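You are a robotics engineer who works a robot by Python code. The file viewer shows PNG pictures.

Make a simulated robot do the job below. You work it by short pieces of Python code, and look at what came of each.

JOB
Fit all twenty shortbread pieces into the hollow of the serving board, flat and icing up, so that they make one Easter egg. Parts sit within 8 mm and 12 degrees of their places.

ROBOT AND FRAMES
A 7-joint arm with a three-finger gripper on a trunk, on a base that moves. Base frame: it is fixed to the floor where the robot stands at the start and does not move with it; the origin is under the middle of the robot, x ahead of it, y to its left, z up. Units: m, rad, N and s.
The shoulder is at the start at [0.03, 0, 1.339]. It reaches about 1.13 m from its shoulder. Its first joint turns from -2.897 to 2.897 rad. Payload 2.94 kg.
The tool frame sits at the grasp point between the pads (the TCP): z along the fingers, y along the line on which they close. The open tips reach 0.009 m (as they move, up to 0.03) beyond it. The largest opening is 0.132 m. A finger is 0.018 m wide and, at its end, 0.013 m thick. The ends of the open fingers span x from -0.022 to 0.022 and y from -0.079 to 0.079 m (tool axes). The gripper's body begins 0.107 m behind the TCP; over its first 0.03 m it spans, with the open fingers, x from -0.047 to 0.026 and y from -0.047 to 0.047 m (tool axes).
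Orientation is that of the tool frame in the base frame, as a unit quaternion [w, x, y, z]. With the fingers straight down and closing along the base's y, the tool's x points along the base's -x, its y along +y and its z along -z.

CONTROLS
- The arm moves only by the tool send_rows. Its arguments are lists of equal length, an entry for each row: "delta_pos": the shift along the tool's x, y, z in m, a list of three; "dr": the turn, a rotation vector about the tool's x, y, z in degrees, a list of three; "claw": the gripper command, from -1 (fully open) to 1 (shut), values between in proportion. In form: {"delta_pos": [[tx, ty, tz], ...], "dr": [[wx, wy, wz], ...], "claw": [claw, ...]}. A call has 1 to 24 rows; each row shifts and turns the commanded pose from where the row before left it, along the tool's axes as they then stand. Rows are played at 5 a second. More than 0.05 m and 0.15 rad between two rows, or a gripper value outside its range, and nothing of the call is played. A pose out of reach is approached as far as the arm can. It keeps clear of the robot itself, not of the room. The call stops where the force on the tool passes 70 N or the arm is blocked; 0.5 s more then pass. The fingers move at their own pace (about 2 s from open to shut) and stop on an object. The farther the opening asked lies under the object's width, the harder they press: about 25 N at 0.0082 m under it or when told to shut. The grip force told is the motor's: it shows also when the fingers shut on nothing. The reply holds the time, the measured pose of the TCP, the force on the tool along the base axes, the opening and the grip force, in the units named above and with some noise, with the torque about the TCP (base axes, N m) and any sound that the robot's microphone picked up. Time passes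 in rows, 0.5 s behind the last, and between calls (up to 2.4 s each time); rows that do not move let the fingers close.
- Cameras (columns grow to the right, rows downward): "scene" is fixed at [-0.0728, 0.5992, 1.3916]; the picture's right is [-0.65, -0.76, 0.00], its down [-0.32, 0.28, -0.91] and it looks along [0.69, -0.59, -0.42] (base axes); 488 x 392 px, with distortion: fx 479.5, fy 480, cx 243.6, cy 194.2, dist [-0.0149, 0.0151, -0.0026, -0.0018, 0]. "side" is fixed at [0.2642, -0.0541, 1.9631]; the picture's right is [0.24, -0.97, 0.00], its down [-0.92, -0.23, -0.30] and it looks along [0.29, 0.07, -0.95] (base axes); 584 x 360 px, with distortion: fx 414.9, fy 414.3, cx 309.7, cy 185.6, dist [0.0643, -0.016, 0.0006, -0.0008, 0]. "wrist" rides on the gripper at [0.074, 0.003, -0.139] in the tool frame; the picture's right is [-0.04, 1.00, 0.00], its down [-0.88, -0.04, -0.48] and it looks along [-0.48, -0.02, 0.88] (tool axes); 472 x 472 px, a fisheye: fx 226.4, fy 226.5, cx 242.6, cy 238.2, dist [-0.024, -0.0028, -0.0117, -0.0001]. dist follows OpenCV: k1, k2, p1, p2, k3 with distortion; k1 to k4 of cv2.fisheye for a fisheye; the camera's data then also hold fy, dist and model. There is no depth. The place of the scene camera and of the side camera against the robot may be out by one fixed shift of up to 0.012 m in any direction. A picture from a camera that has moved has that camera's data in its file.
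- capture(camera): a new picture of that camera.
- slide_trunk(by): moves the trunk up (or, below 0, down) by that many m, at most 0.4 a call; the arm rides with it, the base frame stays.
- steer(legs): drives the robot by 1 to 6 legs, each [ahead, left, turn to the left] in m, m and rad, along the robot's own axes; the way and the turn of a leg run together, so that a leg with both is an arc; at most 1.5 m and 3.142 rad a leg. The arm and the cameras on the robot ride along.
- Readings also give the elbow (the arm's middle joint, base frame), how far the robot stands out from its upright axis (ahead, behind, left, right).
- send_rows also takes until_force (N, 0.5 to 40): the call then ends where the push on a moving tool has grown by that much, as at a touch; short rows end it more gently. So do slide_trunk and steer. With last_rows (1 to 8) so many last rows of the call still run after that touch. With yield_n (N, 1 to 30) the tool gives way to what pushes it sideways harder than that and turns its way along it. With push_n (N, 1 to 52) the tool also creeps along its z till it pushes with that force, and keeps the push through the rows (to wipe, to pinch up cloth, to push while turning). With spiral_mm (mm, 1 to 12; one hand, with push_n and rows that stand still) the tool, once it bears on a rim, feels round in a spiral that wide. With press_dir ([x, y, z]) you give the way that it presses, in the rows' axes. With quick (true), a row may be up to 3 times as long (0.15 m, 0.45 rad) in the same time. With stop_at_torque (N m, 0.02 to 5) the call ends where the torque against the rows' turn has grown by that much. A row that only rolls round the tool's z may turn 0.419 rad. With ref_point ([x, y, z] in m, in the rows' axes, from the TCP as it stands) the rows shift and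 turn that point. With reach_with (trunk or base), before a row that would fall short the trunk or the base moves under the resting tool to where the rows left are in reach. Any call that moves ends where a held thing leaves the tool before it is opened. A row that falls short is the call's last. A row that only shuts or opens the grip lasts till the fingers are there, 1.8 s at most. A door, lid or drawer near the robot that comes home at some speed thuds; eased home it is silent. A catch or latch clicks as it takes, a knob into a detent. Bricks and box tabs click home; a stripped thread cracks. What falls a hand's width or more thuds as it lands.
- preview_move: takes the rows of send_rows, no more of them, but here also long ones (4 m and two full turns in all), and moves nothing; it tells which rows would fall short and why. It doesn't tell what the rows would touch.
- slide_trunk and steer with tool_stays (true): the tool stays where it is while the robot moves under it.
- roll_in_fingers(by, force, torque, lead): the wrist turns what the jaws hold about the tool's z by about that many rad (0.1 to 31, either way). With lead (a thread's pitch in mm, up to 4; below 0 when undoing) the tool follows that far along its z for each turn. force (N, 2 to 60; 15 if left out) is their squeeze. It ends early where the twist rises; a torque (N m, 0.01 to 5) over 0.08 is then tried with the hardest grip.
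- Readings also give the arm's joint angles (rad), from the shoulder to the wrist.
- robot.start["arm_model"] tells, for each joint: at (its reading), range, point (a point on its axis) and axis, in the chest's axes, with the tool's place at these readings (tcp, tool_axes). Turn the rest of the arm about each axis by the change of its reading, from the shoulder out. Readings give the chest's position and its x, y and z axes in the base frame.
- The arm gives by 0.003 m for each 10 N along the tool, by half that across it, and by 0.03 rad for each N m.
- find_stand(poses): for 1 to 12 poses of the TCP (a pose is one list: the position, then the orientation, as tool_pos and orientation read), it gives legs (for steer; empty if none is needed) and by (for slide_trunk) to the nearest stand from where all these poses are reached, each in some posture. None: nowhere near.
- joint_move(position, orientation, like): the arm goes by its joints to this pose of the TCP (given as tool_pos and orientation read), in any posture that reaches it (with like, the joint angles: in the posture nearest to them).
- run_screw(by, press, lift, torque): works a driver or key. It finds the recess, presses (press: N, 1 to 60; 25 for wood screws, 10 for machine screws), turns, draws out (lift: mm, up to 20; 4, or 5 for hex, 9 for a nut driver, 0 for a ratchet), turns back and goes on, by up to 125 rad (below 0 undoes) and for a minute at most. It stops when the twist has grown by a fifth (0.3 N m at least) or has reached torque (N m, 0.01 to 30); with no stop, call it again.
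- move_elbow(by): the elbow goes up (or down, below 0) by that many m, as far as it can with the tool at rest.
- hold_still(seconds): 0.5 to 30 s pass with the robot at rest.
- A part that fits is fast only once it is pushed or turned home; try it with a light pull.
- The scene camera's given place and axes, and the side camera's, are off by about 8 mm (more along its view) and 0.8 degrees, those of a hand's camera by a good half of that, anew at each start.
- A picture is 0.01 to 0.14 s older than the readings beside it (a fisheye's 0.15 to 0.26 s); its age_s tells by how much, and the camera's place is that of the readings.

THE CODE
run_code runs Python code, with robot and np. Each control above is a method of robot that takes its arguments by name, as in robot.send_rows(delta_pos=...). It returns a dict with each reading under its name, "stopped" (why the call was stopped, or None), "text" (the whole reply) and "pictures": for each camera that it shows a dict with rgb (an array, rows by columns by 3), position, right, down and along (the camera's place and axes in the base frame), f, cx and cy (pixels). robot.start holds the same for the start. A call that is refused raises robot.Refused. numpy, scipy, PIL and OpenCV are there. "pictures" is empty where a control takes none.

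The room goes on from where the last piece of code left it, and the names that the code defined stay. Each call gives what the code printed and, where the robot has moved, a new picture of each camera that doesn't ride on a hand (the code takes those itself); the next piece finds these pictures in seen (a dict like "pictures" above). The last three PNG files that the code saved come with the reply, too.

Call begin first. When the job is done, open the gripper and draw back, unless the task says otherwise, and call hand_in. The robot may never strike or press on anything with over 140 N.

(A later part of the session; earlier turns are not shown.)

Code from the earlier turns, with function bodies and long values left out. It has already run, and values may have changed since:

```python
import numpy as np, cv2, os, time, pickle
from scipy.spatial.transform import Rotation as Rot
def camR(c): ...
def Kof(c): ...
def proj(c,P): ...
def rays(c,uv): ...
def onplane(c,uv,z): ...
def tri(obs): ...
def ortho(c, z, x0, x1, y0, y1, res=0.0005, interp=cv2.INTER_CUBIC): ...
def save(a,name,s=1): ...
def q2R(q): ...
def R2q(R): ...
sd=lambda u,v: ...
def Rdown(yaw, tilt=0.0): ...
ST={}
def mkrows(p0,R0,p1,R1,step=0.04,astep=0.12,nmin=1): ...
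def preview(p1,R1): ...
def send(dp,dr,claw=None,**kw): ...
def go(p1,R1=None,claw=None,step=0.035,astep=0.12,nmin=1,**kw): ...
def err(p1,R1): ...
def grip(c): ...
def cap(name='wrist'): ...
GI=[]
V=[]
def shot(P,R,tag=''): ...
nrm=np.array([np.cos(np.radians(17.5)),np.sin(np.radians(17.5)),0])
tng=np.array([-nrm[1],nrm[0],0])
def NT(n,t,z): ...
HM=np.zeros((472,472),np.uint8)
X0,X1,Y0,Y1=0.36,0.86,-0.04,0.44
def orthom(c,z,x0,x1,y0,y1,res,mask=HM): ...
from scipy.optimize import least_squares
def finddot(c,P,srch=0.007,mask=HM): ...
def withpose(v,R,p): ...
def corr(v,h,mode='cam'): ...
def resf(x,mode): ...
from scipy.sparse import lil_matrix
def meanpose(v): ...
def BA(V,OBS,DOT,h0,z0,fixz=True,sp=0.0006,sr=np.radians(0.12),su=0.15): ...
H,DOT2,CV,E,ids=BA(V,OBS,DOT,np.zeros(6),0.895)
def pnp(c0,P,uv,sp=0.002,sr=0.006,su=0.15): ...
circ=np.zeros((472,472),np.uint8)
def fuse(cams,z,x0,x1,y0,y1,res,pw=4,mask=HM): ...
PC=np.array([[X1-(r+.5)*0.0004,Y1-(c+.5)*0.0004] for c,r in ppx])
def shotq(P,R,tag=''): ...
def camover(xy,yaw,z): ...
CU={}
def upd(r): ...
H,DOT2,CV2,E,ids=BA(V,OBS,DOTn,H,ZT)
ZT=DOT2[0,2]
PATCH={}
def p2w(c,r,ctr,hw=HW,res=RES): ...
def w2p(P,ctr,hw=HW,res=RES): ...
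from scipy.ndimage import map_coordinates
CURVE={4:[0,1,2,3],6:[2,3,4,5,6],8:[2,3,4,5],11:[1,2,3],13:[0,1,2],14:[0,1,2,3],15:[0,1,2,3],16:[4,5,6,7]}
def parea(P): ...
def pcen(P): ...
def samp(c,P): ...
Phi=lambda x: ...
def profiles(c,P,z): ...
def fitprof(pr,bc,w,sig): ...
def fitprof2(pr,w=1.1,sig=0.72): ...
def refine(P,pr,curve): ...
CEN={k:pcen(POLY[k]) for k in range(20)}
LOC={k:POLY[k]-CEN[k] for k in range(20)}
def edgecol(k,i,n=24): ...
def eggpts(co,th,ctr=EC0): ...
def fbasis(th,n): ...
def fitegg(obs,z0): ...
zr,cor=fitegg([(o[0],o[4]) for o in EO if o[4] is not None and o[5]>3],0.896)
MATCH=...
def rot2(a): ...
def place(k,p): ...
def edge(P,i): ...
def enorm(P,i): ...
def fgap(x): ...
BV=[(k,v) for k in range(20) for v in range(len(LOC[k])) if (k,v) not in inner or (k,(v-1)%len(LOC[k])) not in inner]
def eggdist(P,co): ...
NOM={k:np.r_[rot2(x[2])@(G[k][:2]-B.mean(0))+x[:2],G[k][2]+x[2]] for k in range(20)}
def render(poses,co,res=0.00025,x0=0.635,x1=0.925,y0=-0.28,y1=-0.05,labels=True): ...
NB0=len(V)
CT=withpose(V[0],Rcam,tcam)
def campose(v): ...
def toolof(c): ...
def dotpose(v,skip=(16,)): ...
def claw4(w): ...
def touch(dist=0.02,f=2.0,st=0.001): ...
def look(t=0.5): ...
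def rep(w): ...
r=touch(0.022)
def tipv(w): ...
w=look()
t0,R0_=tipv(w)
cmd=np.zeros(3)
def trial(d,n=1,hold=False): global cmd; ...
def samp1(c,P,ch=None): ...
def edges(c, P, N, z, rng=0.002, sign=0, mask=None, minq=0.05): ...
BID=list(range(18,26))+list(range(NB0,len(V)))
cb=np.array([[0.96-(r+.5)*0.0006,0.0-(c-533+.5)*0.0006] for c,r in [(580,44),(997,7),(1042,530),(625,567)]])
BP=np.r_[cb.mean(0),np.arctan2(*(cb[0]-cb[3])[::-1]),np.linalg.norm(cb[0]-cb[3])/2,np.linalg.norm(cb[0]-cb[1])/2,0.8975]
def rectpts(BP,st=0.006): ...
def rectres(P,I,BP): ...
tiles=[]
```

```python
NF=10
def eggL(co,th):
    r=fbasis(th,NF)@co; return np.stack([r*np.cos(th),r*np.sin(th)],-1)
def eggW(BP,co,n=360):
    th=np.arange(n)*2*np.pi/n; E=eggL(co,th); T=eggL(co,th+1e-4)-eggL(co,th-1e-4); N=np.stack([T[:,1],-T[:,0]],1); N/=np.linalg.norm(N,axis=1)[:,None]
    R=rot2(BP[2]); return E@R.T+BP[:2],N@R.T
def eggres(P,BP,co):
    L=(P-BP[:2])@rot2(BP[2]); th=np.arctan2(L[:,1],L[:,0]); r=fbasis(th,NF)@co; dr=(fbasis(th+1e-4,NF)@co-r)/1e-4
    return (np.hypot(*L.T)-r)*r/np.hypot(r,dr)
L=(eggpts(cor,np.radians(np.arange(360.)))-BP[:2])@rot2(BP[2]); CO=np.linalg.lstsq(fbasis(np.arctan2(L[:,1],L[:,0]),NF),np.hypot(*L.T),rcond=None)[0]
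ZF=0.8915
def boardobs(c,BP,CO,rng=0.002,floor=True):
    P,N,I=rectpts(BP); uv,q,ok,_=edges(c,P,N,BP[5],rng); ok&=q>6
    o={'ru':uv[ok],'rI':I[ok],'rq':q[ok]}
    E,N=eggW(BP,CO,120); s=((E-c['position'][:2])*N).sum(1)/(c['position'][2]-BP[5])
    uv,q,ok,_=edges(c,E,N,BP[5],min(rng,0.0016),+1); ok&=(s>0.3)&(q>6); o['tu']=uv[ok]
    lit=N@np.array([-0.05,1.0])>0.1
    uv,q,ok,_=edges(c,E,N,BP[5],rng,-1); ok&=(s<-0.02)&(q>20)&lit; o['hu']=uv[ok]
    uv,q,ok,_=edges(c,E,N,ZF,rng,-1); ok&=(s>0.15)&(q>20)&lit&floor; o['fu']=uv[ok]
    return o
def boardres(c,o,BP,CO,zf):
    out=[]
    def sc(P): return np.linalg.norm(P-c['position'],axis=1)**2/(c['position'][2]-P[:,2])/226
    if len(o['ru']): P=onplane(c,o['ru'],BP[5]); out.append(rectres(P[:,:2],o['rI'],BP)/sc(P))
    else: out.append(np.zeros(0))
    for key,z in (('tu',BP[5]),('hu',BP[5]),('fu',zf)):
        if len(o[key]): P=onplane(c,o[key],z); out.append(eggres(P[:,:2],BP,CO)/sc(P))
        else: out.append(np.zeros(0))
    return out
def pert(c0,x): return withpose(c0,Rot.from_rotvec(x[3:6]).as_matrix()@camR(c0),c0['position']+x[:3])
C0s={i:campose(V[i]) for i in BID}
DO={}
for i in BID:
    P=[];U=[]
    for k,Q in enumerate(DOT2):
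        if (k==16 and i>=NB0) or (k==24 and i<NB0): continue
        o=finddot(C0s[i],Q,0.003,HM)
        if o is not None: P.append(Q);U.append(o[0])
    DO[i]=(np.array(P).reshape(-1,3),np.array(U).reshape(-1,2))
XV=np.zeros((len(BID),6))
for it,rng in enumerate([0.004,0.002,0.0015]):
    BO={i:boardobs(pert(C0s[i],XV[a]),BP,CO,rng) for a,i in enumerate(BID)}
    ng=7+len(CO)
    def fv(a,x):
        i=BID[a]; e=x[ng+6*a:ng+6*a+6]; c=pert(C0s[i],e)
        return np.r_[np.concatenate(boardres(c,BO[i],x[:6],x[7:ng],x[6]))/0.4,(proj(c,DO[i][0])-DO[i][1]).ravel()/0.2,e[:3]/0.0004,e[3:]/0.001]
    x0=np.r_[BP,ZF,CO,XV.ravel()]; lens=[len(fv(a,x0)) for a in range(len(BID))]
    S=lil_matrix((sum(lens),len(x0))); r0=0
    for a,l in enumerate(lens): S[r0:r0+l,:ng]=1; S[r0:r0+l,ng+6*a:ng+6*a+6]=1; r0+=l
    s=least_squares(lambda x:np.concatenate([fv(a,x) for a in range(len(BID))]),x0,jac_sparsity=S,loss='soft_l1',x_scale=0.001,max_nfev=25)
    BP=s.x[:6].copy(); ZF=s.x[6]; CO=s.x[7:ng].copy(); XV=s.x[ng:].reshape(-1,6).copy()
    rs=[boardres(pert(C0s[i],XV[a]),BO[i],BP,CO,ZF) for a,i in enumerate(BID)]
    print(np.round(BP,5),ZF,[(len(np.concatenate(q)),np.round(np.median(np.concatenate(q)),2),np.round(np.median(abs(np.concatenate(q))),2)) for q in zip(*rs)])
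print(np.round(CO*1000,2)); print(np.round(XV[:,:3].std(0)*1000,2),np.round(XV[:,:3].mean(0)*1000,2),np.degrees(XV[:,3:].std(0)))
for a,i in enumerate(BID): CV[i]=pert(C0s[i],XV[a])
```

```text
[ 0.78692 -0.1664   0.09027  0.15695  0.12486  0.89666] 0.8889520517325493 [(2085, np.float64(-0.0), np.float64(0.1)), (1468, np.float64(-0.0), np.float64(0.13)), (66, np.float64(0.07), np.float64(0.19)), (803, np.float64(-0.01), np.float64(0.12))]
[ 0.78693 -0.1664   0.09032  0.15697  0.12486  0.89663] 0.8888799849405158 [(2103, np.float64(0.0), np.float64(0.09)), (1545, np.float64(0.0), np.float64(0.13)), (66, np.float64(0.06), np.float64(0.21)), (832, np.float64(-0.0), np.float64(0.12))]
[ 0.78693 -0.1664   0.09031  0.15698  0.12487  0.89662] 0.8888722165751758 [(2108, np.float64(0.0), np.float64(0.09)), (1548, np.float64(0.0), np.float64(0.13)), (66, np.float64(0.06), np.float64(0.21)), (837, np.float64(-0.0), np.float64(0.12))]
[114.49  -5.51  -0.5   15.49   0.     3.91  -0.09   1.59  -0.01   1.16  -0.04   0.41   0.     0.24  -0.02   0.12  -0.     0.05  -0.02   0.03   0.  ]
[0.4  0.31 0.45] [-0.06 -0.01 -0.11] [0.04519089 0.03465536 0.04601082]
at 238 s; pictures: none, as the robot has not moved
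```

```python
def ztip(w): return 0.032-0.061*(1-np.sqrt(1-((w/2-0.02)/0.061)**2))
def boxpts(x0,x1,y0,y1,z0,z1):
    return np.array([(x,y,z) for x in (x0,x1) for y in (y0,y1) for z in (z0,z1)])
def handmask(w,dil=2):
    m=np.zeros((472,472),np.uint8); zt=ztip(w)
    def add(P): cv2.fillConvexPoly(m,cv2.convexHull(np.round(proj(CT,P)*8).astype(np.int32)),255,8,3)
    for sg,(xa,xb) in ((-1,(-0.0095,0.0095)),(1,(-0.0215,0.0235))):
        add(boxpts(xa,xb,sg*w/2,sg*(w/2+0.013),zt-0.028,zt))
        for a,b in ((0.022,0.045),(0.045,0.065),(0.065,0.092)):
            add(boxpts(xa-0.001,xb+0.003,sg*(w/2-0.0005),sg*(w/2+0.022),zt-b,zt-a))
        A=boxpts(xa-0.001,xb+0.003,sg*(w/2-0.001),sg*(w/2+0.022),zt-0.092,zt-0.08); B=boxpts(xa-0.001,xb+0.003,sg*0.016,sg*0.044,-0.112,-0.106)
        for t in np.arange(0,1,0.25): add(np.vstack([A+(B-A)*t,A+(B-A)*(t+0.25)]))
    m=cv2.dilate(m,np.ones((2*dil+1,2*dil+1),np.uint8))
    out=circ.copy(); out[m>0]=0; out[338:]=0; out[322:,318:382]=0
    return out
def look(t=0.5):
    upd(robot.hold_still(seconds=t)); w=cap(); w['mask']=handmask(w['gw']); return w
def boardpose(w,floor=True):
    c0=campose(w); x=np.zeros(6)
    for rng in (0.003,0.0015):
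        o=boardobs(pert(c0,x),BP,CO,rng,floor)
        s=least_squares(lambda e:np.r_[np.concatenate(boardres(pert(c0,e),o,BP,CO,ZF))/0.4,e[:3]/0.0004,e[3:]/0.001],x,loss='soft_l1',x_scale=0.001); x=s.x
    return pert(c0,x),x,len(s.fun)-6
def repb(w,yaw):
    c,x,n=boardpose(w); p,R=toolof(c); print('vision',np.round(p,4),np.round(np.degrees(Rot.from_matrix(R@Rdown(yaw).T).as_rotvec()),2),n,np.round(x[:3]*1000,1),'F',ST['r'].get('mean force'),'gw',w['gw']); return p
go([0.66,-0.05,0.97],Rdown(0)); go([0.76,-0.165,0.96],Rdown(0)); go([0.76,-0.165,0.93],Rdown(0))
TW=[]
for wd in (0.045,0.033,0.060,0.074):
    grip(claw4(wd)); touch(0.016,2.5)
    for i in range(4):
        w=look(1.0); repb(w,0)
        if ST['r']['mean force'][2]>1.2: break
        send([[0,0,0.0007]],[[0,0,0]])
    TW.append(w); send([[0,0,-0.007]],[[0,0,0]])
send([[0,0,-0.03]],[[0,0,0]])
save(np.hstack([w['rgb'][130:350,130:350]*(0.6+0.4*(w['mask'][130:350,130:350,None]>0)) for w in TW]),'m.png',2)
```

```text
extra: {'stopped in row 9': "the force on the tool changed by as much as was asked; the commanded pose now lies on the row's line, as far along as the tool got"}
vision [ 0.7612 -0.1649  0.9238] [0.25 0.08 0.09] 172 [-0.2  0.4 -0.4] F [-0.01, 0.21, -0.06] gw 0.0454
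vision [ 0.7613 -0.1646  0.9236] [0.07 0.1  0.07] 173 [-0.3  0.1  0.1] F [-0.51, -0.19, 1.94] gw 0.0454
  extra: {'stopped in row 9': "the force on the tool changed by as much as was asked; the commanded pose now lies on the row's line, as far along as the tool got"}
vision [ 0.7612 -0.1645  0.9238] [0.21 0.11 0.07] 179 [-0.  -0.   0.1] F [0.22, -0.05, 0.16] gw 0.0327
vision [ 0.7611 -0.1645  0.9236] [0.13 0.03 0.1 ] 174 [-0.1 -0.   0.2] F [0.44, 0.56, 1.13] gw 0.0327
vision [ 0.7611 -0.1646  0.9235] [0.08 0.04 0.11] 176 [-0.2 -0.   0.4] F [0.33, 0.35, 3.68] gw 0.0327
  extra: {'stopped in row 7': "the force on the tool changed by as much as was asked; the commanded pose now lies on the row's line, as far along as the tool got"}
vision [ 0.7618 -0.1648  0.923 ] [0.14 0.14 0.06] 165 [-0.3 -0.3 -0.1] F [-0.07, 0.04, 0.8] gw 0.0603
vision [ 0.7617 -0.1648  0.9229] [0.1  0.11 0.11] 162 [-0.3 -0.3 -0.1] F [0.44, 0.1, 1.75] gw 0.06
  extra: {'stopped in row 11': "the force on the tool changed by as much as was asked; the commanded pose now lies on the row's line, as far along as the tool got"}
vision [ 0.7608 -0.1654  0.9216] [ 0.55 -0.13  0.1 ] 153 [-1.1  0.1 -0.2] F [0.24, 0.02, 0.19] gw 0.074
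vision [ 0.7611 -0.1648  0.9215] [ 0.39 -0.06  0.05] 151 [-0.9  0.1 -0. ] F [-0.74, 0.09, 1.43] gw 0.0743
at 270 s; pictures: scene, side, m.png
```

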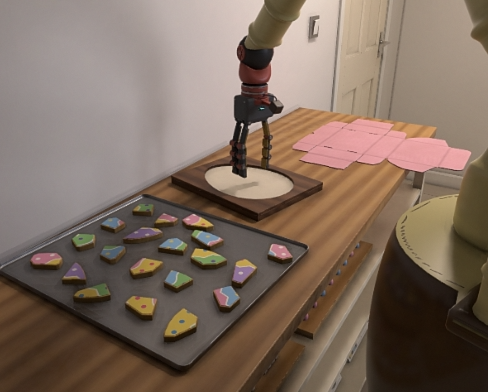

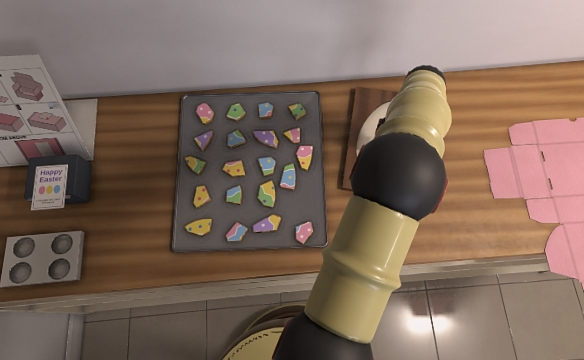

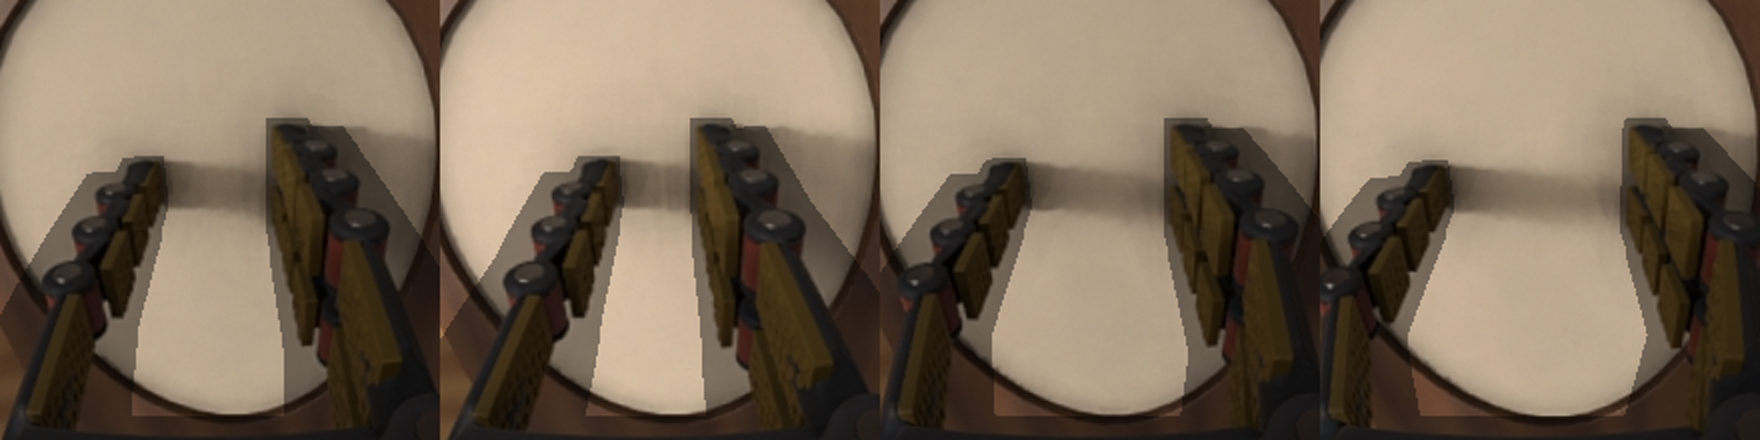

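```python
grip(claw4(0.033))
go([0.70,-0.10,0.96],Rdown(0)); P=[0.652,-0.085,0.96]; go(P,Rdown(-40)); go([P[0],P[1],0.937],Rdown(-40))
w=look(); repb(w,-40); 
touch(0.014,2.5)
for i in range(4):
    w=look(1.0); repb(w,-40)
    if ST['r']['mean force'][2]>1.2: break
    send([[0,0,0.0007]],[[0,0,0]])
w1=w
send([[0,0,-0.03]],[[0,0,0]])
grip(claw4(0.02))
k=14; P=np.r_[CEN[k],0.96]; go(P,Rdown(90)); go([P[0],P[1],0.933],Rdown(90))
w=look(); rep(w)
touch(0.012,2.2,0.0007)
for i in range(4):
    w=look(1.0); rep(w)
    if ST['r']['mean force'][2]>0.8: break
    send([[0,0,0.0006]],[[0,0,0]])
send([[0,0,-0.03]],[[0,0,0]])
print(ztip(0.02),ztip(0.033))
save(np.hstack([w1['rgb'],w['rgb']]),'m.png',1.5)
```

```text
vision [ 0.6534 -0.0838  0.9357] [ 0.01 -0.25  0.14] 28 [ 1.9  0.7 -0.4] F [0.0, -0.04, 0.09] gw 0.033
  extra: {'stopped in row 6': "the force on the tool changed by as much as was asked; the commanded pose now lies on the row's line, as far along as the tool got"}
vision [ 0.6536 -0.0836  0.9316] [ 0.   -0.29  0.17] 27 [ 1.2  0.5 -0.4] F [0.38, -0.29, 0.3] gw 0.033
vision [ 0.6536 -0.0835  0.9316] [ 0.   -0.3   0.16] 29 [ 1.2  0.6 -0.3] F [0.0, -0.42, 0.75] gw 0.033
vision [ 0.6535 -0.0831  0.932 ] [-0.1  -0.24  0.23] 27 [ 1.   0.7 -0.4] F [0.41, -0.69, 3.65] gw 0.033
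vision tool [0.5538 0.136  0.932 ] [ 0.07  0.31 72.37] 9 0.1 read [0.5521 0.1351 0.9323] F [-0.15, -0.45, -0.31] gw 0.0204
  extra: {'stopped in row 13': "the force on the tool changed by as much as was asked; the commanded pose now lies on the row's line, as far along as the tool got"}
vision tool [0.5538 0.1357 0.9261] [ 0.1   0.29 72.36] 8 0.11 read [0.5531 0.1348 0.9257] F [0.08, -0.31, -0.09] gw 0.0204
vision tool [0.5538 0.1355 0.9257] [ 0.06  0.07 72.38] 8 0.11 read [0.5532 0.1346 0.9253] F [-0.07, 0.42, 3.27] gw 0.0198
0.031174745533321533 0.03189950738717022
at 296 s; pictures: scene, side, m.png
```

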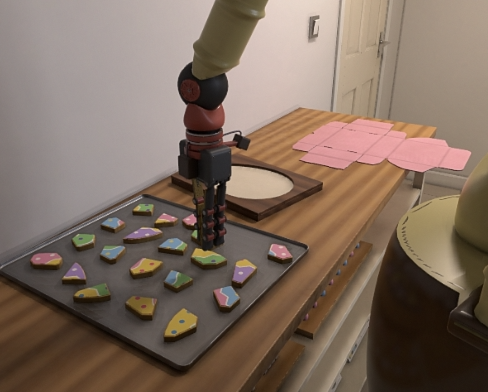

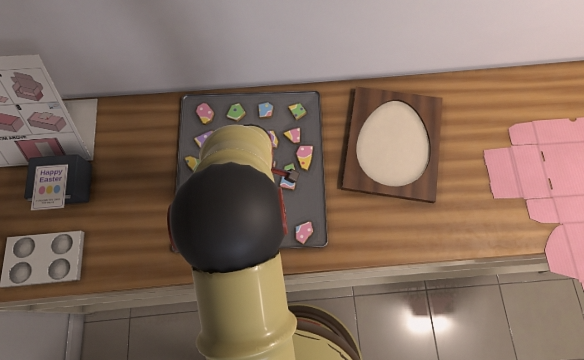

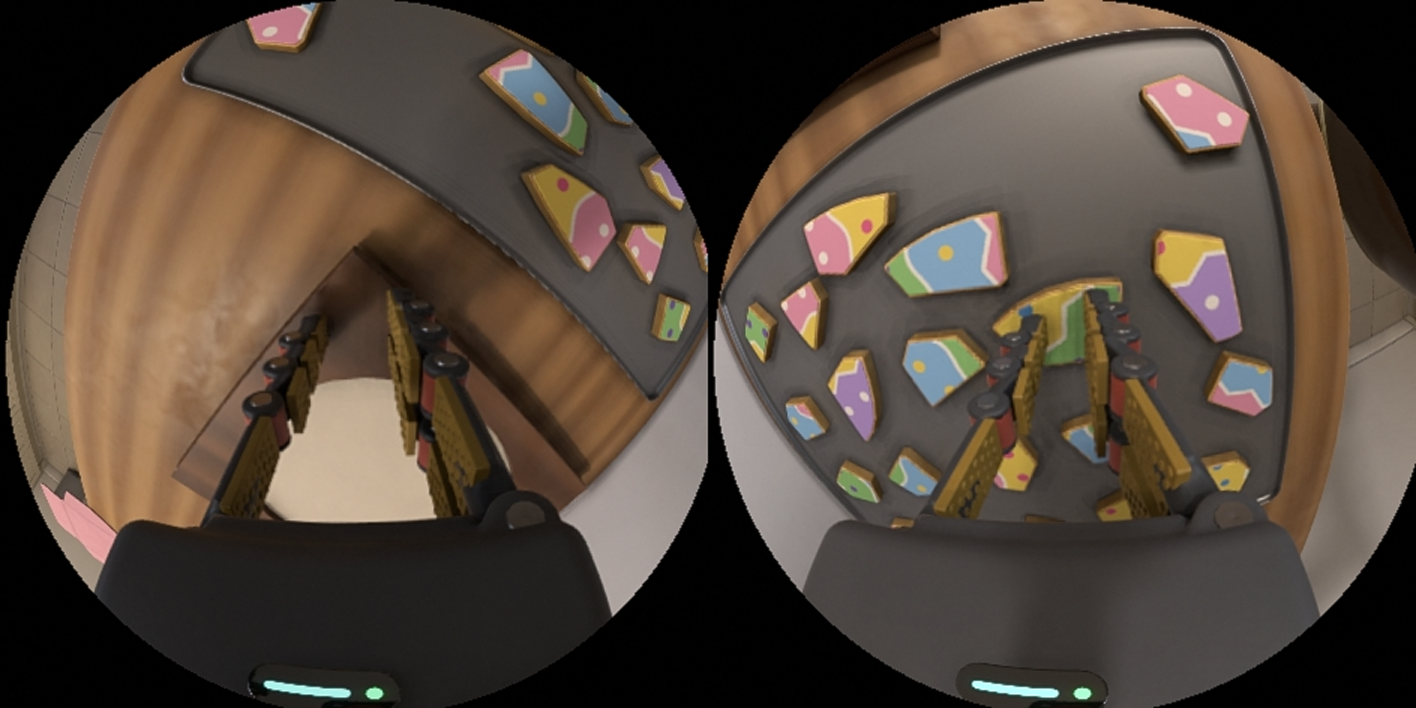

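```python
def ztip(w): return 0.0346-0.061*(1-np.sqrt(1-((w/2-0.0195)/0.061)**2))
def handmask(w,dil=2):
    m=np.zeros((472,472),np.uint8); zt=ztip(w)-0.0015
    def add(P): cv2.fillConvexPoly(m,cv2.convexHull(np.round(proj(CT,P)*8).astype(np.int32)),255,8,3)
    for sg,(xa,xb) in ((-1,(-0.0095,0.0095)),(1,(-0.0215,0.0235))):
        add(boxpts(xa,xb,sg*w/2,sg*(w/2+0.013),zt-0.028,zt))
        for a,b in ((0.022,0.045),(0.045,0.065),(0.065,0.092)):
            add(boxpts(xa-0.001,xb+0.003,sg*(w/2),sg*(w/2+0.021),zt-b,zt-a))
        A=boxpts(xa-0.001,xb+0.003,sg*(w/2+0.001),sg*(w/2+0.022),zt-0.092,zt-0.08); B=boxpts(xa-0.001,xb+0.003,sg*0.02,sg*0.044,-0.112,-0.106)
        for t in np.arange(0,1,0.25): add(np.vstack([A+(B-A)*t,A+(B-A)*(t+0.25)]))
    m=cv2.dilate(m,np.ones((2*dil+1,2*dil+1),np.uint8))
    out=circ.copy(); out[m>0]=0; out[338:]=0; out[322:,318:382]=0
    return out
TH_=0.0126; ZFL=0.8891; ZP=ZFL+TH_; ZRIM=0.8970
CO[2]*=0.5
G={k:NOM[k] for k in range(20)}; B=np.array([place(k,G[k])[v] for k,v in BV])
s=least_squares(lambda x:(-eggres((B-B.mean(0))@rot2(x[2]).T+x[:2],BP,CO)-x[3])*1000,np.r_[B.mean(0),0,0.002],x_scale=[.001,.001,.01,.001]); x=s.x; print(x,np.degrees(x[2]),np.round(s.fun,1))
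NOM={k:np.r_[rot2(x[2])@(G[k][:2]-B.mean(0))+x[:2],G[k][2]+x[2]] for k in range(20)}
def render(poses,res=0.00025,x0=0.635,x1=0.925,y0=-0.28,y1=-0.05,labels=True):
    xs=x1-(np.arange(int(round((x1-x0)/res)))+0.5)*res; ys=y1-(np.arange(int(round((y1-y0)/res)))+0.5)*res
    X,Y=np.meshgrid(xs,ys,indexing='ij'); W=np.stack([X,Y],-1); im=np.full(X.shape+(3,),70,np.uint8)
    tp=lambda P:np.stack([(y1-P[...,1])/res-.5,(x1-P[...,0])/res-.5],-1)
    cv2.fillPoly(im,[np.round(tp(eggW(BP,CO)[0])*16).astype(np.int32)],(235,220,200),cv2.LINE_AA,4)
    for k,p in poses.items():
        uv=w2p((W-p[:2])@rot2(p[2])+CEN[k],PC[k]).astype(np.float32); t=cv2.remap(PATCH[k],uv[...,0],uv[...,1],cv2.INTER_LINEAR)
        m=np.zeros(X.shape,np.uint8); cv2.fillPoly(m,[np.round(tp(place(k,p))*16).astype(np.int32)],1,8,4); im[m>0]=t[m>0]
    if labels:
        for k,p in poses.items(): cv2.putText(im,str(k),tuple(int(q) for q in tp(p[:2])+[-14,10]),0,0.9,(0,0,0),2)
    return im,tp
save(render(NOM)[0],'egg.png')
def lowv(U,Vv,u):
    best=(1e9,0)
    for a in range(len(U)):
        b=(a+1)%len(U)
        if (U[a]-u)*(U[b]-u)<=0 and U[a]!=U[b]:
            v=Vv[a]+(Vv[b]-Vv[a])*(u-U[a])/(U[b]-U[a]); 
            if v<best[0]: best=(v,np.degrees(np.arctan(abs((Vv[b]-Vv[a])/(U[b]-U[a])))))
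    return best
def grips(k):
    P=LOC[k]*1000; out=[]; n_=len(P); cands=[]
    for i in range(n_):
        cands.append((i,(i+1)%n_))
        if i in CURVE.get(k,[]) and (i+1)%n_ in CURVE.get(k,[]): cands.append((i,(i+2)%n_))
    for i,j in cands:
        t=(P[j]-P[i])/np.linalg.norm(P[j]-P[i]); n=np.sign(parea(P))*np.array([t[1],-t[0]]); yaw=np.arctan2(-n[0],n[1]); xt=np.array([-np.cos(yaw),-np.sin(yaw)])
        U=P@xt; Vv=P@n; u0,u1=sorted([U[i],U[j]]); vm=Vv.max(); jv=Vv.argmin(); best=None
        curved=i in CURVE.get(k,[])
        if curved and j==(i+1)%n_: u0=max(u0-6,U[[q for e in CURVE[k] for q in (e,(e+1)%n_)]].min()); u1=min(u1+6,U[[q for e in CURVE[k] for q in (e,(e+1)%n_)]].max())
        for c in np.arange(u0+7,u1-7+1e-6,0.5):
            if curved and abs(c-(u0+u1)/2)>4: continue
            d=U[jv]-c
            if abs(d)<=7: uc=U[jv]; v=Vv[jv]; al=0
            else:
                uc=c+np.clip(d,-9,9); v,al=lowv(U,Vv,c+np.sign(d)*min(abs(d)-0.01,9)); al=max(al,lowv(U,Vv,c+np.sign(d)*7)[1])
            mg=min(uc-max(u0,c-22),min(u1,c+22)-uc); ov=min(c-4-u0,u1-c-4)
            if mg<3 or al>25: continue
            cost=al*0.25+max(0,8-mg)*0.6+max(0,7-ov)*0.6+abs(c)*0.15+(abs(d)*0.15 if al==0 else 1)+(1.5 if curved else 0)+max(0,vm-v-55)*0.1
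            if best is None or cost<best['cost']: best=dict(k=k,e=(i,j),yaw=yaw,c=c,w=(vm-v)/1000,ctr=(xt*c+n*(vm+v)/2)/1000,al=al,mg=mg,ov=ov,cost=cost,uc=uc)
        if best: out.append(best)
    return sorted(out,key=lambda g:g['cost'])
GR={k:grips(k) for k in range(20)}
wrap=lambda a:(a+180)%360-180
for k in range(20):
    print(k,' | '.join('e%d-%d pick%.0f put%.0f w%.0f a%.0f c%.0f $%.1f'%(*g['e'],np.degrees(g['yaw']),wrap(np.degrees(g['yaw']+NOM[k][2])),g['w']*1000,g['al'],g['c'],g['cost']) for g in GR[k][:5]))
```

```text
[ 0.7824921  -0.1696355   0.00129807  0.00219144] 0.07437369965441419 [ 0.4  0.5  0.5  0.5  0.7 -0.1  0.2  0.6  0.4 -0.1 -0.6 -0.7 -1.3 -0.1 -0.5 -0.3 -0.1  0.2 -0.4  0.   0.1  0.2  0.1  0.1  0.   0.1  0.3  0.4 -0.4 -0.6 -0.3 -0.1  0.3  0.2 -0.5 -0.4 -0.3  0.2  0.6
  0.8  0.2  0.3  0.4 -0.3 -0.6 -0.5 -0.1]
0 e2-3 pick-177 put14 w48 a0 c-3 $0.9 | e5-6 pick46 put-123 w41 a0 c3 $1.5 | e1-2 pick-127 put63 w41 a7 c4 $3.3 | e3-4 pick144 put-25 w58 a0 c-8 $5.0
1 e2-3 pick84 put-109 w51 a0 c-1 $0.2 | e0-1 pick-134 put34 w50 a0 c-1 $0.2 | e1-2 pick152 put-41 w45 a0 c1 $1.1 | e4-5 pick-7 put160 w45 a0 c-3 $2.0 | e5-0 pick-61 put106 w50 a0 c-4 $3.6
2 e3-4 pick20 put153 w41 a0 c-8 $1.5 | e0-1 pick-114 put18 w52 a0 c0 $1.9 | e2-3 pick111 put-116 w44 a8 c-3 $3.4 | e4-0 pick-61 put72 w44 a8 c4 $3.6 | e1-2 pick-175 put-42 w41 a15 c-1 $5.1
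3 e0-1 pick-134 put-20 w37 a1 c-0 $1.4 | e2-3 pick45 put159 w37 a1 c-0 $1.4 | e3-0 pick-57 put57 w45 a0 c6 $1.9 | e1-2 pick141 put-104 w45 a0 c-8 $3.7
4 e4-5 pick50 put106 w57 a0 c-7 $1.9 | e2-3 pick167 put-136 w40 a0 c-8 $3.0 | e2-4 pick164 put-140 w40 a0 c-11 $3.2 | e5-0 pick-48 put8 w43 a0 c10 $3.9 | e3-4 pick161 put-143 w40 a0 c-16 $4.7
5 e4-5 pick13 put-140 w48 a0 c1 $0.3 | e0-1 pick-131 put75 w50 a0 c-4 $0.6 | e5-0 pick-42 put164 w40 a12 c-0 $3.9 | e2-3 pick126 put-27 w40 a12 c0 $3.9
6 e3-5 pick76 put-45 w45 a0 c0 $2.3 | e3-4 pick79 put-42 w45 a0 c5 $2.5 | e2-4 pick84 put-37 w45 a0 c13 $4.2 | e4-5 pick72 put-49 w45 a0 c-3 $5.1 | e7-0 pick-74 put165 w45 a18 c-0 $5.6
7 e2-3 pick61 put-42 w46 a0 c-4 $0.5 | e0-1 pick-166 put91 w49 a0 c0 $1.0 | e3-0 pick-57 put-160 w42 a0 c-10 $1.5
8 e1-2 pick166 put-115 w58 a0 c0 $0.7 | e0-1 pick-99 put-21 w36 a10 c-0 $3.4 | e2-4 pick64 put142 w39 a0 c12 $4.4 | e2-3 pick71 put149 w38 a0 c15 $7.9 | e3-4 pick58 put137 w36 a22 c-0 $8.1
9 e2-3 pick68 put-129 w51 a0 c-1 $0.4 | e0-1 pick-150 put13 w55 a0 c0 $1.0 | e4-0 pick-65 put99 w43 a2 c-0 $1.6 | e1-2 pick113 put-84 w43 a2 c3 $2.0 | e3-4 pick-11 put152 w62 a0 c6 $2.4
10 e3-4 pick35 put-8 w44 a0 c-2 $0.4 | e4-0 pick-68 put-111 w52 a0 c5 $1.8 | e1-2 pick-178 put138 w50 a0 c6 $4.9 | e2-3 pick126 put82 w52 a13 c-1 $6.2
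11 e1-3 pick-175 put-15 w45 a0 c4 $2.1 | e2-3 pick-179 put-19 w45 a0 c-2 $2.5 | e0-1 pick-76 put84 w72 a0 c-6 $2.8 | e1-2 pick-172 put-12 w45 a0 c11 $4.0 | e6-0 pick-11 put149 w45 a12 c-11 $7.6
12 e1-2 pick138 put57 w51 a0 c2 $0.6 | e3-4 pick8 put-74 w42 a0 c1 $0.8 | e0-1 pick-140 put138 w44 a0 c-7 $1.3
13 e4-5 pick14 put-16 w39 a0 c0 $0.4 | e5-0 pick-53 put-82 w49 a0 c-5 $0.8 | e3-4 pick94 put65 w51 a0 c3 $1.4 | e1-3 pick-167 put164 w39 a1 c-3 $3.2 | e1-2 pick-162 put169 w39 a5 c7 $4.6
14 e1-3 pick-161 put48 w48 a0 c-1 $2.7 | e2-3 pick-168 put41 w47 a0 c-9 $3.1 | e2-4 pick-174 put35 w47 a0 c-13 $3.5 | e6-7 pick4 put-147 w46 a9 c-3 $3.6 | e7-0 pick-51 put158 w71 a0 c-4 $4.7
15 e4-5 pick93 put-96 w74 a0 c0 $2.4 | e6-7 pick1 put172 w40 a2 c8 $2.8 | e2-3 pick-169 put2 w39 a10 c-4 $5.7 | e2-4 pick-172 put-1 w40 a7 c-11 $5.8 | e1-3 pick-164 put6 w40 a14 c-0 $6.1
16 e6-7 pick-62 put89 w43 a0 c-1 $1.7 | e5-7 pick-55 put95 w44 a0 c2 $1.8 | e6-0 pick-68 put83 w44 a0 c-8 $3.4 | e5-6 pick-50 put101 w44 a0 c9 $4.3 | e0-1 pick-173 put-22 w65 a0 c2 $4.6
17 e2-3 pick105 put39 w51 a0 c-2 $0.7 | e0-1 pick-106 put-173 w54 a0 c1 $1.0 | e4-0 pick-23 put-90 w38 a0 c5 $1.7 | e1-2 pick165 put99 w37 a8 c3 $3.5 | e3-4 pick39 put-27 w59 a0 c3 $4.0
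18 e5-0 pick-46 put-171 w42 a0 c-12 $1.9 | e3-4 pick110 put-15 w43 a0 c10 $3.7
19 e3-4 pick16 put139 w46 a0 c-1 $0.2 | e1-2 pick156 put-81 w43 a0 c-2 $0.4 | e2-3 pick71 put-167 w60 a0 c4 $2.0 | e0-1 pick-152 put-30 w46 a12 c11 $7.3
at 296 s; pictures: egg.png
```

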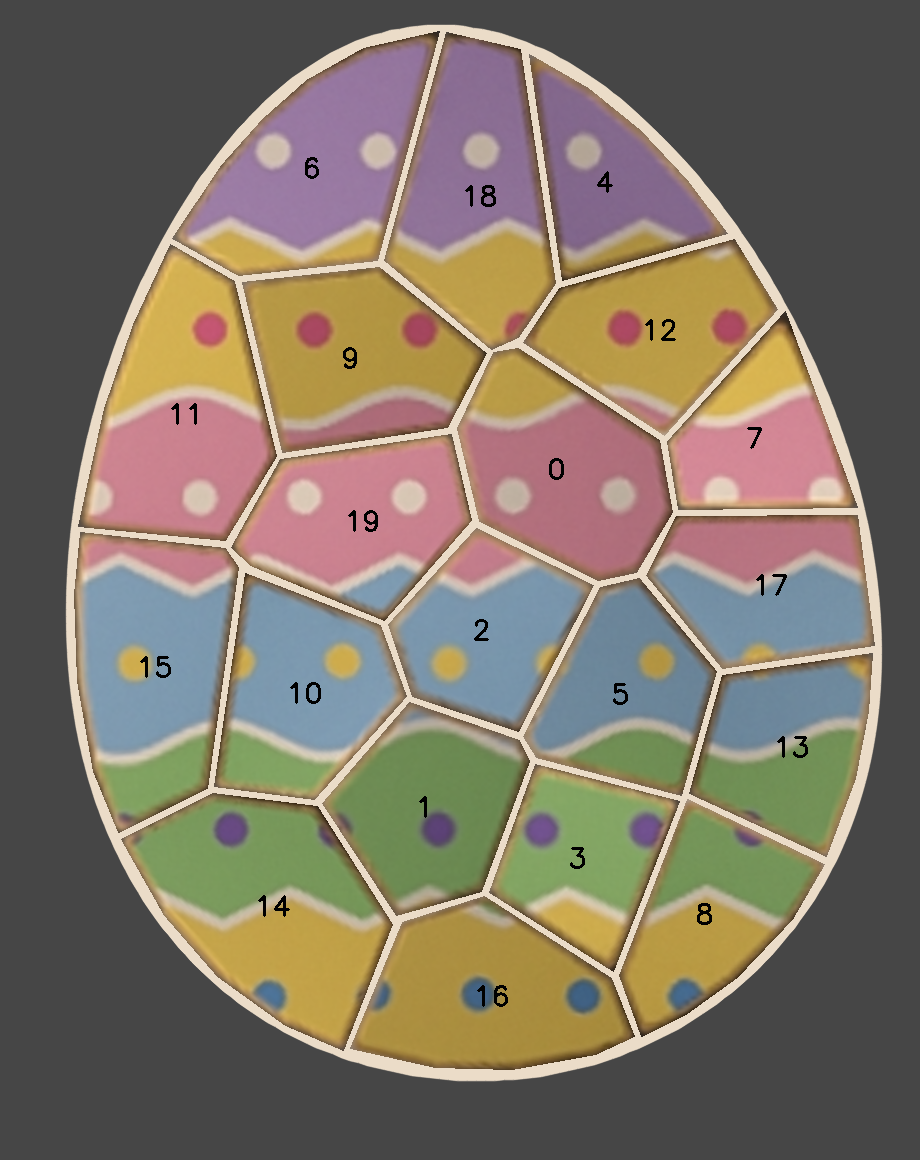

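```python
def pdist(A,B):
    # signed separation of convex polygons (SAT lower bound; negative = overlap)
    best=-1e9
    for P,Q in ((A,B),(B,A)):
        T=np.roll(P,-1,0)-P; N=np.sign(parea(P))*np.stack([T[:,1],-T[:,0]],1); N/=np.linalg.norm(N,axis=1)[:,None]
        best=max(best,((Q@N.T).min(0)-(P@N.T).max(0)).max())
    return best
def axes(yaw): return np.array([-np.cos(yaw),-np.sin(yaw)]),np.array([-np.sin(yaw),np.cos(yaw)])
def gpose(g,p): return p[:2]+rot2(p[2])@g['ctr'],g['yaw']+p[2]
def fprint(g,p,extra):
    c,yaw=gpose(g,p); xt,yt=axes(yaw); h=g['w']/2
    f=lambda xa,ya,yb:np.array([c+xt*x+yt*y for x,y in ((-xa,ya),(xa,ya),(xa,yb),(-xa,yb))])
    return [f(0.0225,h,h+extra+0.013),f(0.0095,-h,-h-extra-0.013)]
POSE={k:np.r_[CEN[k],0.0] for k in range(20)}; ZK={k:ZT for k in range(20)}; PLACED=[]
TRAY=np.array([[X1-(r+.5)*0.0004,Y1-(c+.5)*0.0004] for c,r in [(5,200),(915,-25),(1205,1005),(290,1255)]])
def intray(P):
    T=np.roll(TRAY,-1,0)-TRAY; N=np.sign(parea(TRAY))*np.stack([T[:,1],-T[:,0]],1); N/=np.linalg.norm(N,axis=1)[:,None]
    return ((TRAY*N).sum(1)-(P@N.T).max(0)).min()
def azim(c): return np.degrees(np.arctan2(c[1]+0.053,c[0]-0.096))
def wallgap(c,yaw):
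    xt,yt=axes(yaw); n=nrm[:2]
    P=np.array([c+xt*x+yt*y for x,y in ((0.10,0.028),(0.10,-0.028),(-0.05,0.05),(-0.05,-0.05),(0.03,0.055),(0.03,-0.055))])
    return 0.905-(P@n).max()
def j7(c,yaw): return wrap(azim(c)-np.degrees(yaw))
def gripinfo(k,g,TG):
    c0,y0=gpose(g,POSE[k]); c1,y1=gpose(g,TG[k]); F0=fprint(g,POSE[k],0.004); F1=fprint(g,TG[k],0.003)
    g['j0']=j7(c0,y0); g['j1']=j7(c1,y1); g['wall']=min(wallgap(c0,y0),wallgap(c1,y1)); g['tray']=min(intray(F) for F in F0)
    g['blk']=set(j for j in range(20) if j!=k and j not in PLACED and min(pdist(F,place(j,POSE[j])) for F in F0)<0.003)
    g['over']=set(j for j in range(20) if j!=k and min(pdist(F,place(j,TG[j])) for F in F1)<0.0012)
    g['rim']=max(eggres(F,BP,CO).max() for F in F1)>-0.001
    g['ok']=max(abs(g['j0']),abs(g['j1']))<163 and g['wall']>0.015 and g['tray']>0.002
for k in range(20):
    for g in GR[k]: gripinfo(k,g,NOM)
    print(k,' | '.join('e%d-%d j%.0f,%.0f wall%.0f tray%.0f blk%s over%s $%.1f'%(*g['e'],g['j0'],g['j1'],g['wall']*1000,g['tray']*1000,sorted(g['blk']),sorted(g['over']),g['cost']) for g in GR[k] if g['ok'] and g['cost']<6))
NBR={k:set() for k in range(20)}
for a,i,b,j in MATCH: NBR[a].add(b); NBR[b].add(a)
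def evalorder(order,done=()):
    done=set(done); tot=0; ch=[]
    for k in order:
        best=(1e3,None)
        for g in GR[k]:
            if not g['ok']: continue
            cst=g['cost']+(100 if g['blk']-done else 0)+(3.0 if g['over']&done else 0)+max(0,max(abs(g['j0']),abs(g['j1']))-140)*0.05+max(0,0.03-g['wall'])*100
            if cst<best[0]: best=(cst,g)
        tot+=best[0]; ch.append(best); done.add(k)
    return tot,ch
rs=np.random.RandomState(0); bestall=(1e9,None)
for rep_ in range(4):
    o=list(rs.permutation(20)); c=evalorder(o)[0]
    for it in range(6000):
        T=3*(1-it/6000)+0.05; o2=o.copy(); o2.insert(rs.randint(20),o2.pop(rs.randint(20))); c2=evalorder(o2)[0]
        if c2<c or rs.rand()<np.exp((c-c2)/T): o,c=o2,c2
        if c<bestall[0]: bestall=(c,o.copy())
    print(c)
ORDER=[int(k) for k in bestall[1]]; done=set()
for k,(cst,g) in zip(ORDER,evalorder(ORDER)[1]):
    print(k,g['e'],round(cst,1),'w%.0f a%.0f j%.0f,%.0f'%(g['w']*1000,g['al'],g['j0'],g['j1']),'over',sorted(g['over']&done),'rim',g['rim'],'nbrs',len(NBR[k]&done),'/',len(NBR[k])); done.add(k)
```

```text
0 e5-6 j-13,113 wall17 tray12 blk[] over[2, 7, 12, 19] $1.5
1 
2 e3-4 j0,-163 wall21 tray10 blk[] over[1, 3, 5, 10, 19] $1.5
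3 
4 e4-5 j-15,-116 wall65 tray7 blk[] over[0, 12, 18] $1.9 | e2-3 j-131,125 wall34 tray9 blk[] over[12, 18] $3.0 | e2-4 j-128,128 wall36 tray8 blk[] over[12, 18] $3.2 | e5-0 j84,-20 wall81 tray11 blk[] over[12, 18] $3.9 | e3-4 j-124,131 wall40 tray6 blk[] over[0, 12, 18] $4.7
5 e4-5 j15,127 wall115 tray104 blk[] over[0, 1, 2, 3, 13, 17] $0.3 | e0-1 j160,-88 wall73 tray92 blk[] over[0, 1, 3, 8, 17] $0.6 | e2-3 j-98,14 wall103 tray89 blk[] over[0, 1, 2, 13] $3.9
6 e3-5 j-55,40 wall39 tray82 blk[] over[9, 18] $2.3 | e3-4 j-59,37 wall40 tray84 blk[] over[9, 18] $2.5 | e2-4 j-65,32 wall42 tray87 blk[] over[9, 18] $4.2 | e4-5 j-52,43 wall39 tray81 blk[] over[9, 18] $5.1
7 e2-3 j-47,27 wall88 tray33 blk[] over[0, 12, 17] $0.5 | e3-0 j70,145 wall106 tray39 blk[11] over[0, 17] $1.5
8 e0-1 j139,5 wall169 tray11 blk[] over[3, 5, 16] $3.4 | e2-4 j-25,-159 wall174 tray5 blk[] over[3, 5, 13] $4.4
9 e2-3 j-38,122 wall55 tray101 blk[] over[6, 11, 18, 19] $0.4 | e4-0 j95,-105 wall92 tray115 blk[] over[0, 6, 11, 18, 19] $1.6 | e1-2 j-83,77 wall89 tray127 blk[] over[6, 18, 19] $2.0 | e3-4 j42,-159 wall54 tray90 blk[] over[0, 6, 11, 12, 18, 19] $2.4
10 e3-4 j-14,2 wall158 tray102 blk[] over[1, 2, 15] $0.4 | e4-0 j90,105 wall141 tray131 blk[14] over[2, 14, 15, 19] $1.8 | e1-2 j-160,-145 wall141 tray102 blk[] over[1, 2, 11, 15, 19] $4.9
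11 e0-1 j86,-87 wall77 tray11 blk[7] over[6, 15, 19] $2.8
12 e1-2 j-97,-69 wall94 tray26 blk[] over[0, 4, 7] $0.6 | e3-4 j33,62 wall115 tray21 blk[] over[0, 4, 7, 18] $0.8
13 e4-5 j19,-1 wall206 tray107 blk[] over[3, 5, 8, 17] $0.4 | e5-0 j84,65 wall221 tray95 blk[] over[5, 8, 17] $0.8 | e3-4 j-62,-82 wall203 tray97 blk[] over[3, 5, 8, 17] $1.4
14 e6-7 j19,141 wall173 tray103 blk[] over[1, 10, 16] $3.6
15 e4-5 j-78,93 wall147 tray64 blk[] over[11, 14, 19] $2.4
16 e6-7 j107,-100 wall245 tray12 blk[] over[1, 3] $1.7 | e5-7 j101,-107 wall250 tray12 blk[] over[1, 3] $1.8 | e6-0 j112,-93 wall240 tray13 blk[] over[1, 3] $3.4 | e5-6 j96,-113 wall255 tray9 blk[] over[1, 3] $4.3 | e0-1 j-142,10 wall247 tray4 blk[] over[1, 8, 14] $4.6
17 e4-0 j59,75 wall174 tray2 blk[] over[0, 5, 7, 13] $1.7
18 e3-4 j-88,7 wall62 tray22 blk[14] over[4, 6, 9, 12] $3.7
19 e3-4 j-6,-145 wall113 tray7 blk[] over[0, 2, 9, 10, 11] $0.2
2060.1195524333043
2060.1195524333043
2060.1195524333043
2060.1195524333043
7 (2, 3) 0.5 w46 a0 j-47,27 over [] rim True nbrs 0 / 3
13 (4, 5) 0.4 w39 a0 j19,-1 over [] rim True nbrs 0 / 3
11 (0, 1) 2.8 w72 a0 j86,-87 over [] rim True nbrs 0 / 4
4 (4, 5) 1.9 w57 a0 j-15,-116 over [] rim True nbrs 0 / 2
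8 (0, 1) 3.4 w36 a10 j139,5 over [] rim True nbrs 1 / 3
14 (6, 7) 3.6 w46 a9 j19,141 over [] rim True nbrs 0 / 4
0 (5, 6) 5.8 w41 a0 j-13,113 over [7] rim False nbrs 1 / 8
6 (3, 5) 2.3 w45 a0 j-55,40 over [] rim True nbrs 1 / 3
16 (6, 7) 1.7 w43 a0 j107,-100 over [] rim True nbrs 2 / 4
10 (3, 4) 0.4 w44 a0 j-14,2 over [] rim False nbrs 1 / 5
Traceback (most recent call last):
  File "code34", line 58, in <module>
    print(k,g['e'],round(cst,1),'w%.0f a%.0f j%.0f,%.0f'%(g['w']*1000,g['al'],g['j0'],g['j1']),'over',sorted(g['over']&done),'rim',g['rim'],'nbrs',len(NBR[k]&done),'/',len(NBR[k])); done.add(k)
            ~^^^^^
TypeError: 'NoneType' object is not subscriptable
at 296 s; pictures: none, as the robot has not moved
```

```python
tiles=[]
for i in (CU[0],CU[1],CU[3]):
    c=CV[i]; ns=0.95-np.arange(240)*0.0005; t0=c['position'][:2]@tng[:2]; ts=t0+0.04-np.arange(200)*0.0005
    P=ns[:,None,None]*nrm+ts[None,:,None]*tng+np.array([0,0,0.8775]); im=samp(c,P).clip(0,255).astype(np.uint8).copy()
    im=cv2.resize(im,None,fx=2,fy=2)
    for n in (0.88,0.89,0.90,0.91,0.92): r_=int((0.95-n)/0.00025); cv2.line(im,(0,r_),(60,r_),(0,255,0),1); cv2.putText(im,str(n),(62,r_+4),0,0.4,(0,255,0),1)
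    tiles.append(im)
save(np.hstack(tiles)*1.3,'c.png')
s=GI[0][3]; t=cv2.resize(s['rgb'][0:220,110:290],None,fx=4,fy=4,interpolation=cv2.INTER_CUBIC)
for P in [boxpts(-0.047,0.026,-0.047,0.047,-0.137,-0.107),boxpts(0.055,0.10,-0.025,0.03,-0.17,-0.125)]:
    uv=(proj(s,P@s['tR'].T+s['tp'])-[110,0]+0.5)*4
    for a in range(8):
        for b in (1,2,4):
            if not a&b: cv2.line(t,tuple(uv[a].astype(int).tolist()),tuple(uv[a|b].astype(int).tolist()),(0,255,0),1)
save(t,'d.png')
for k in (0,1,2,3,11,17,18,19,15,8,14):
    print(k,' | '.join('e%d-%d j%.0f,%.0f wall%.0f tray%.0f blk%s $%.1f'%(*g['e'],g['j0'],g['j1'],g['wall']*1000,g['tray']*1000,sorted(g['blk']),g['cost']) for g in GR[k] if g['cost']<6))
```

```text
0 e2-3 j-150,-25 wall-19 tray9 blk[] $0.9 | e5-6 j-13,113 wall17 tray12 blk[] $1.5 | e1-2 j161,-75 wall-19 tray5 blk[] $3.3 | e3-4 j-110,14 wall5 tray10 blk[] $5.0
1 e2-3 j-57,100 wall16 tray-0 blk[] $0.2 | e0-1 j161,-43 wall-14 tray7 blk[] $0.2 | e1-2 j-125,31 wall-7 tray11 blk[] $1.1 | e4-5 j34,-169 wall16 tray9 blk[] $2.0 | e5-0 j88,-115 wall26 tray-0 blk[] $3.6
2 e3-4 j0,-163 wall21 tray10 blk[] $1.5 | e0-1 j135,-29 wall-4 tray-8 blk[] $1.9 | e2-3 j-90,106 wall25 tray-2 blk[] $3.4 | e4-0 j82,-82 wall24 tray-4 blk[] $3.6 | e1-2 j-164,32 wall-21 tray20 blk[] $5.1
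3 e0-1 j147,7 wall-13 tray1 blk[] $1.4 | e2-3 j-31,-172 wall21 tray12 blk[] $1.4 | e3-0 j71,-71 wall31 tray-1 blk[] $1.9 | e1-2 j-127,91 wall12 tray5 blk[] $3.7
11 e1-3 j-173,12 wall86 tray0 blk[] $2.1 | e2-3 j-169,15 wall81 tray1 blk[] $2.5 | e0-1 j86,-87 wall77 tray11 blk[7] $2.8 | e1-2 j-176,9 wall93 tray0 blk[] $4.0
17 e2-3 j-70,-54 wall167 tray-2 blk[] $0.7 | e0-1 j142,157 wall131 tray-8 blk[] $1.0 | e4-0 j59,75 wall174 tray2 blk[] $1.7 | e1-2 j-130,-114 wall179 tray1 blk[18] $3.5 | e3-4 j-4,12 wall167 tray-5 blk[18] $4.0
18 e5-0 j68,163 wall29 tray22 blk[14] $1.9 | e3-4 j-88,7 wall62 tray22 blk[14] $3.7
19 e3-4 j-6,-145 wall113 tray7 blk[] $0.2 | e1-2 j-145,74 wall134 tray-6 blk[] $0.4 | e2-3 j-61,160 wall83 tray-17 blk[] $2.0
15 e4-5 j-78,93 wall147 tray64 blk[] $2.4 | e6-7 j14,-175 wall98 tray49 blk[14] $2.8 | e2-3 j-176,-5 wall143 tray49 blk[] $5.7 | e2-4 j-172,-2 wall135 tray48 blk[14] $5.8
8 e1-2 j-127,99 wall134 tray-14 blk[] $0.7 | e0-1 j139,5 wall169 tray11 blk[] $3.4 | e2-4 j-25,-159 wall174 tray5 blk[] $4.4
14 e1-3 j-176,-54 wall203 tray105 blk[15] $2.7 | e2-3 j-170,-47 wall199 tray106 blk[] $3.1 | e2-4 j-163,-40 wall199 tray99 blk[] $3.5 | e6-7 j19,141 wall173 tray103 blk[] $3.6 | e7-0 j72,-164 wall179 tray85 blk[18] $4.7
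at 296 s; pictures: c.png, d.png
```

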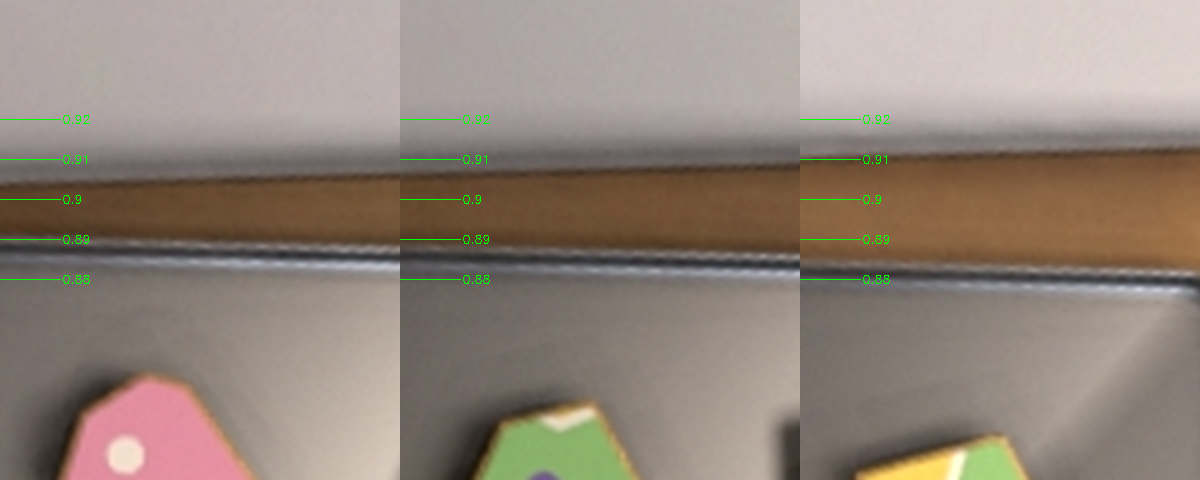

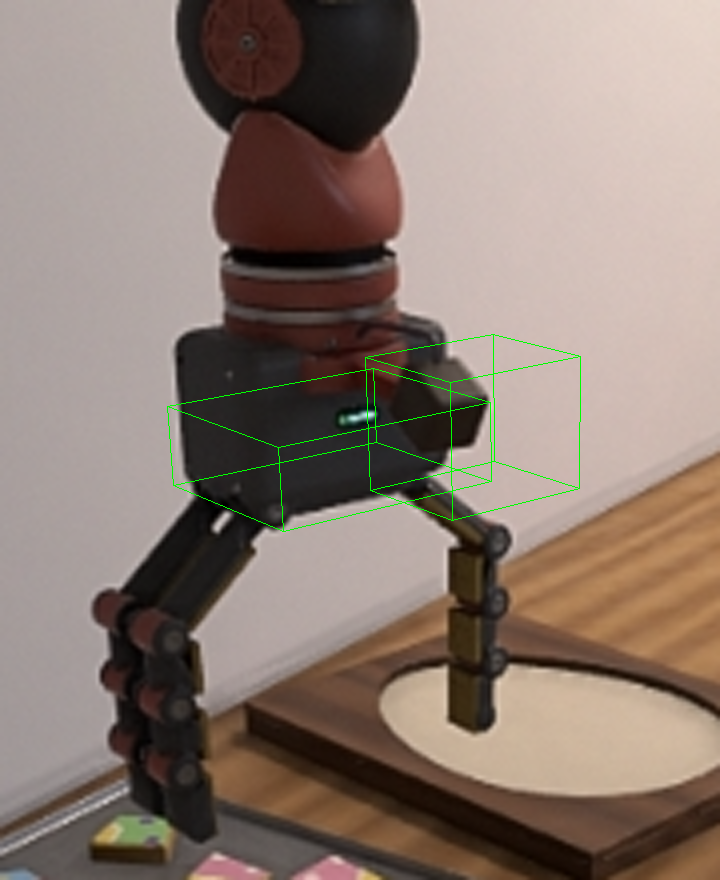

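```python
outs=[]
for z in (0.884,0.890):
    M=fuse([CV[i] for i in list(range(18))+list(range(26,47))],z,0.33,0.91,-0.07,0.47,0.0006,pw=2); outs.append(M)
save(np.hstack(outs)*1.3,'o.png')
```

```text
at 296 s; pictures: o.png
```

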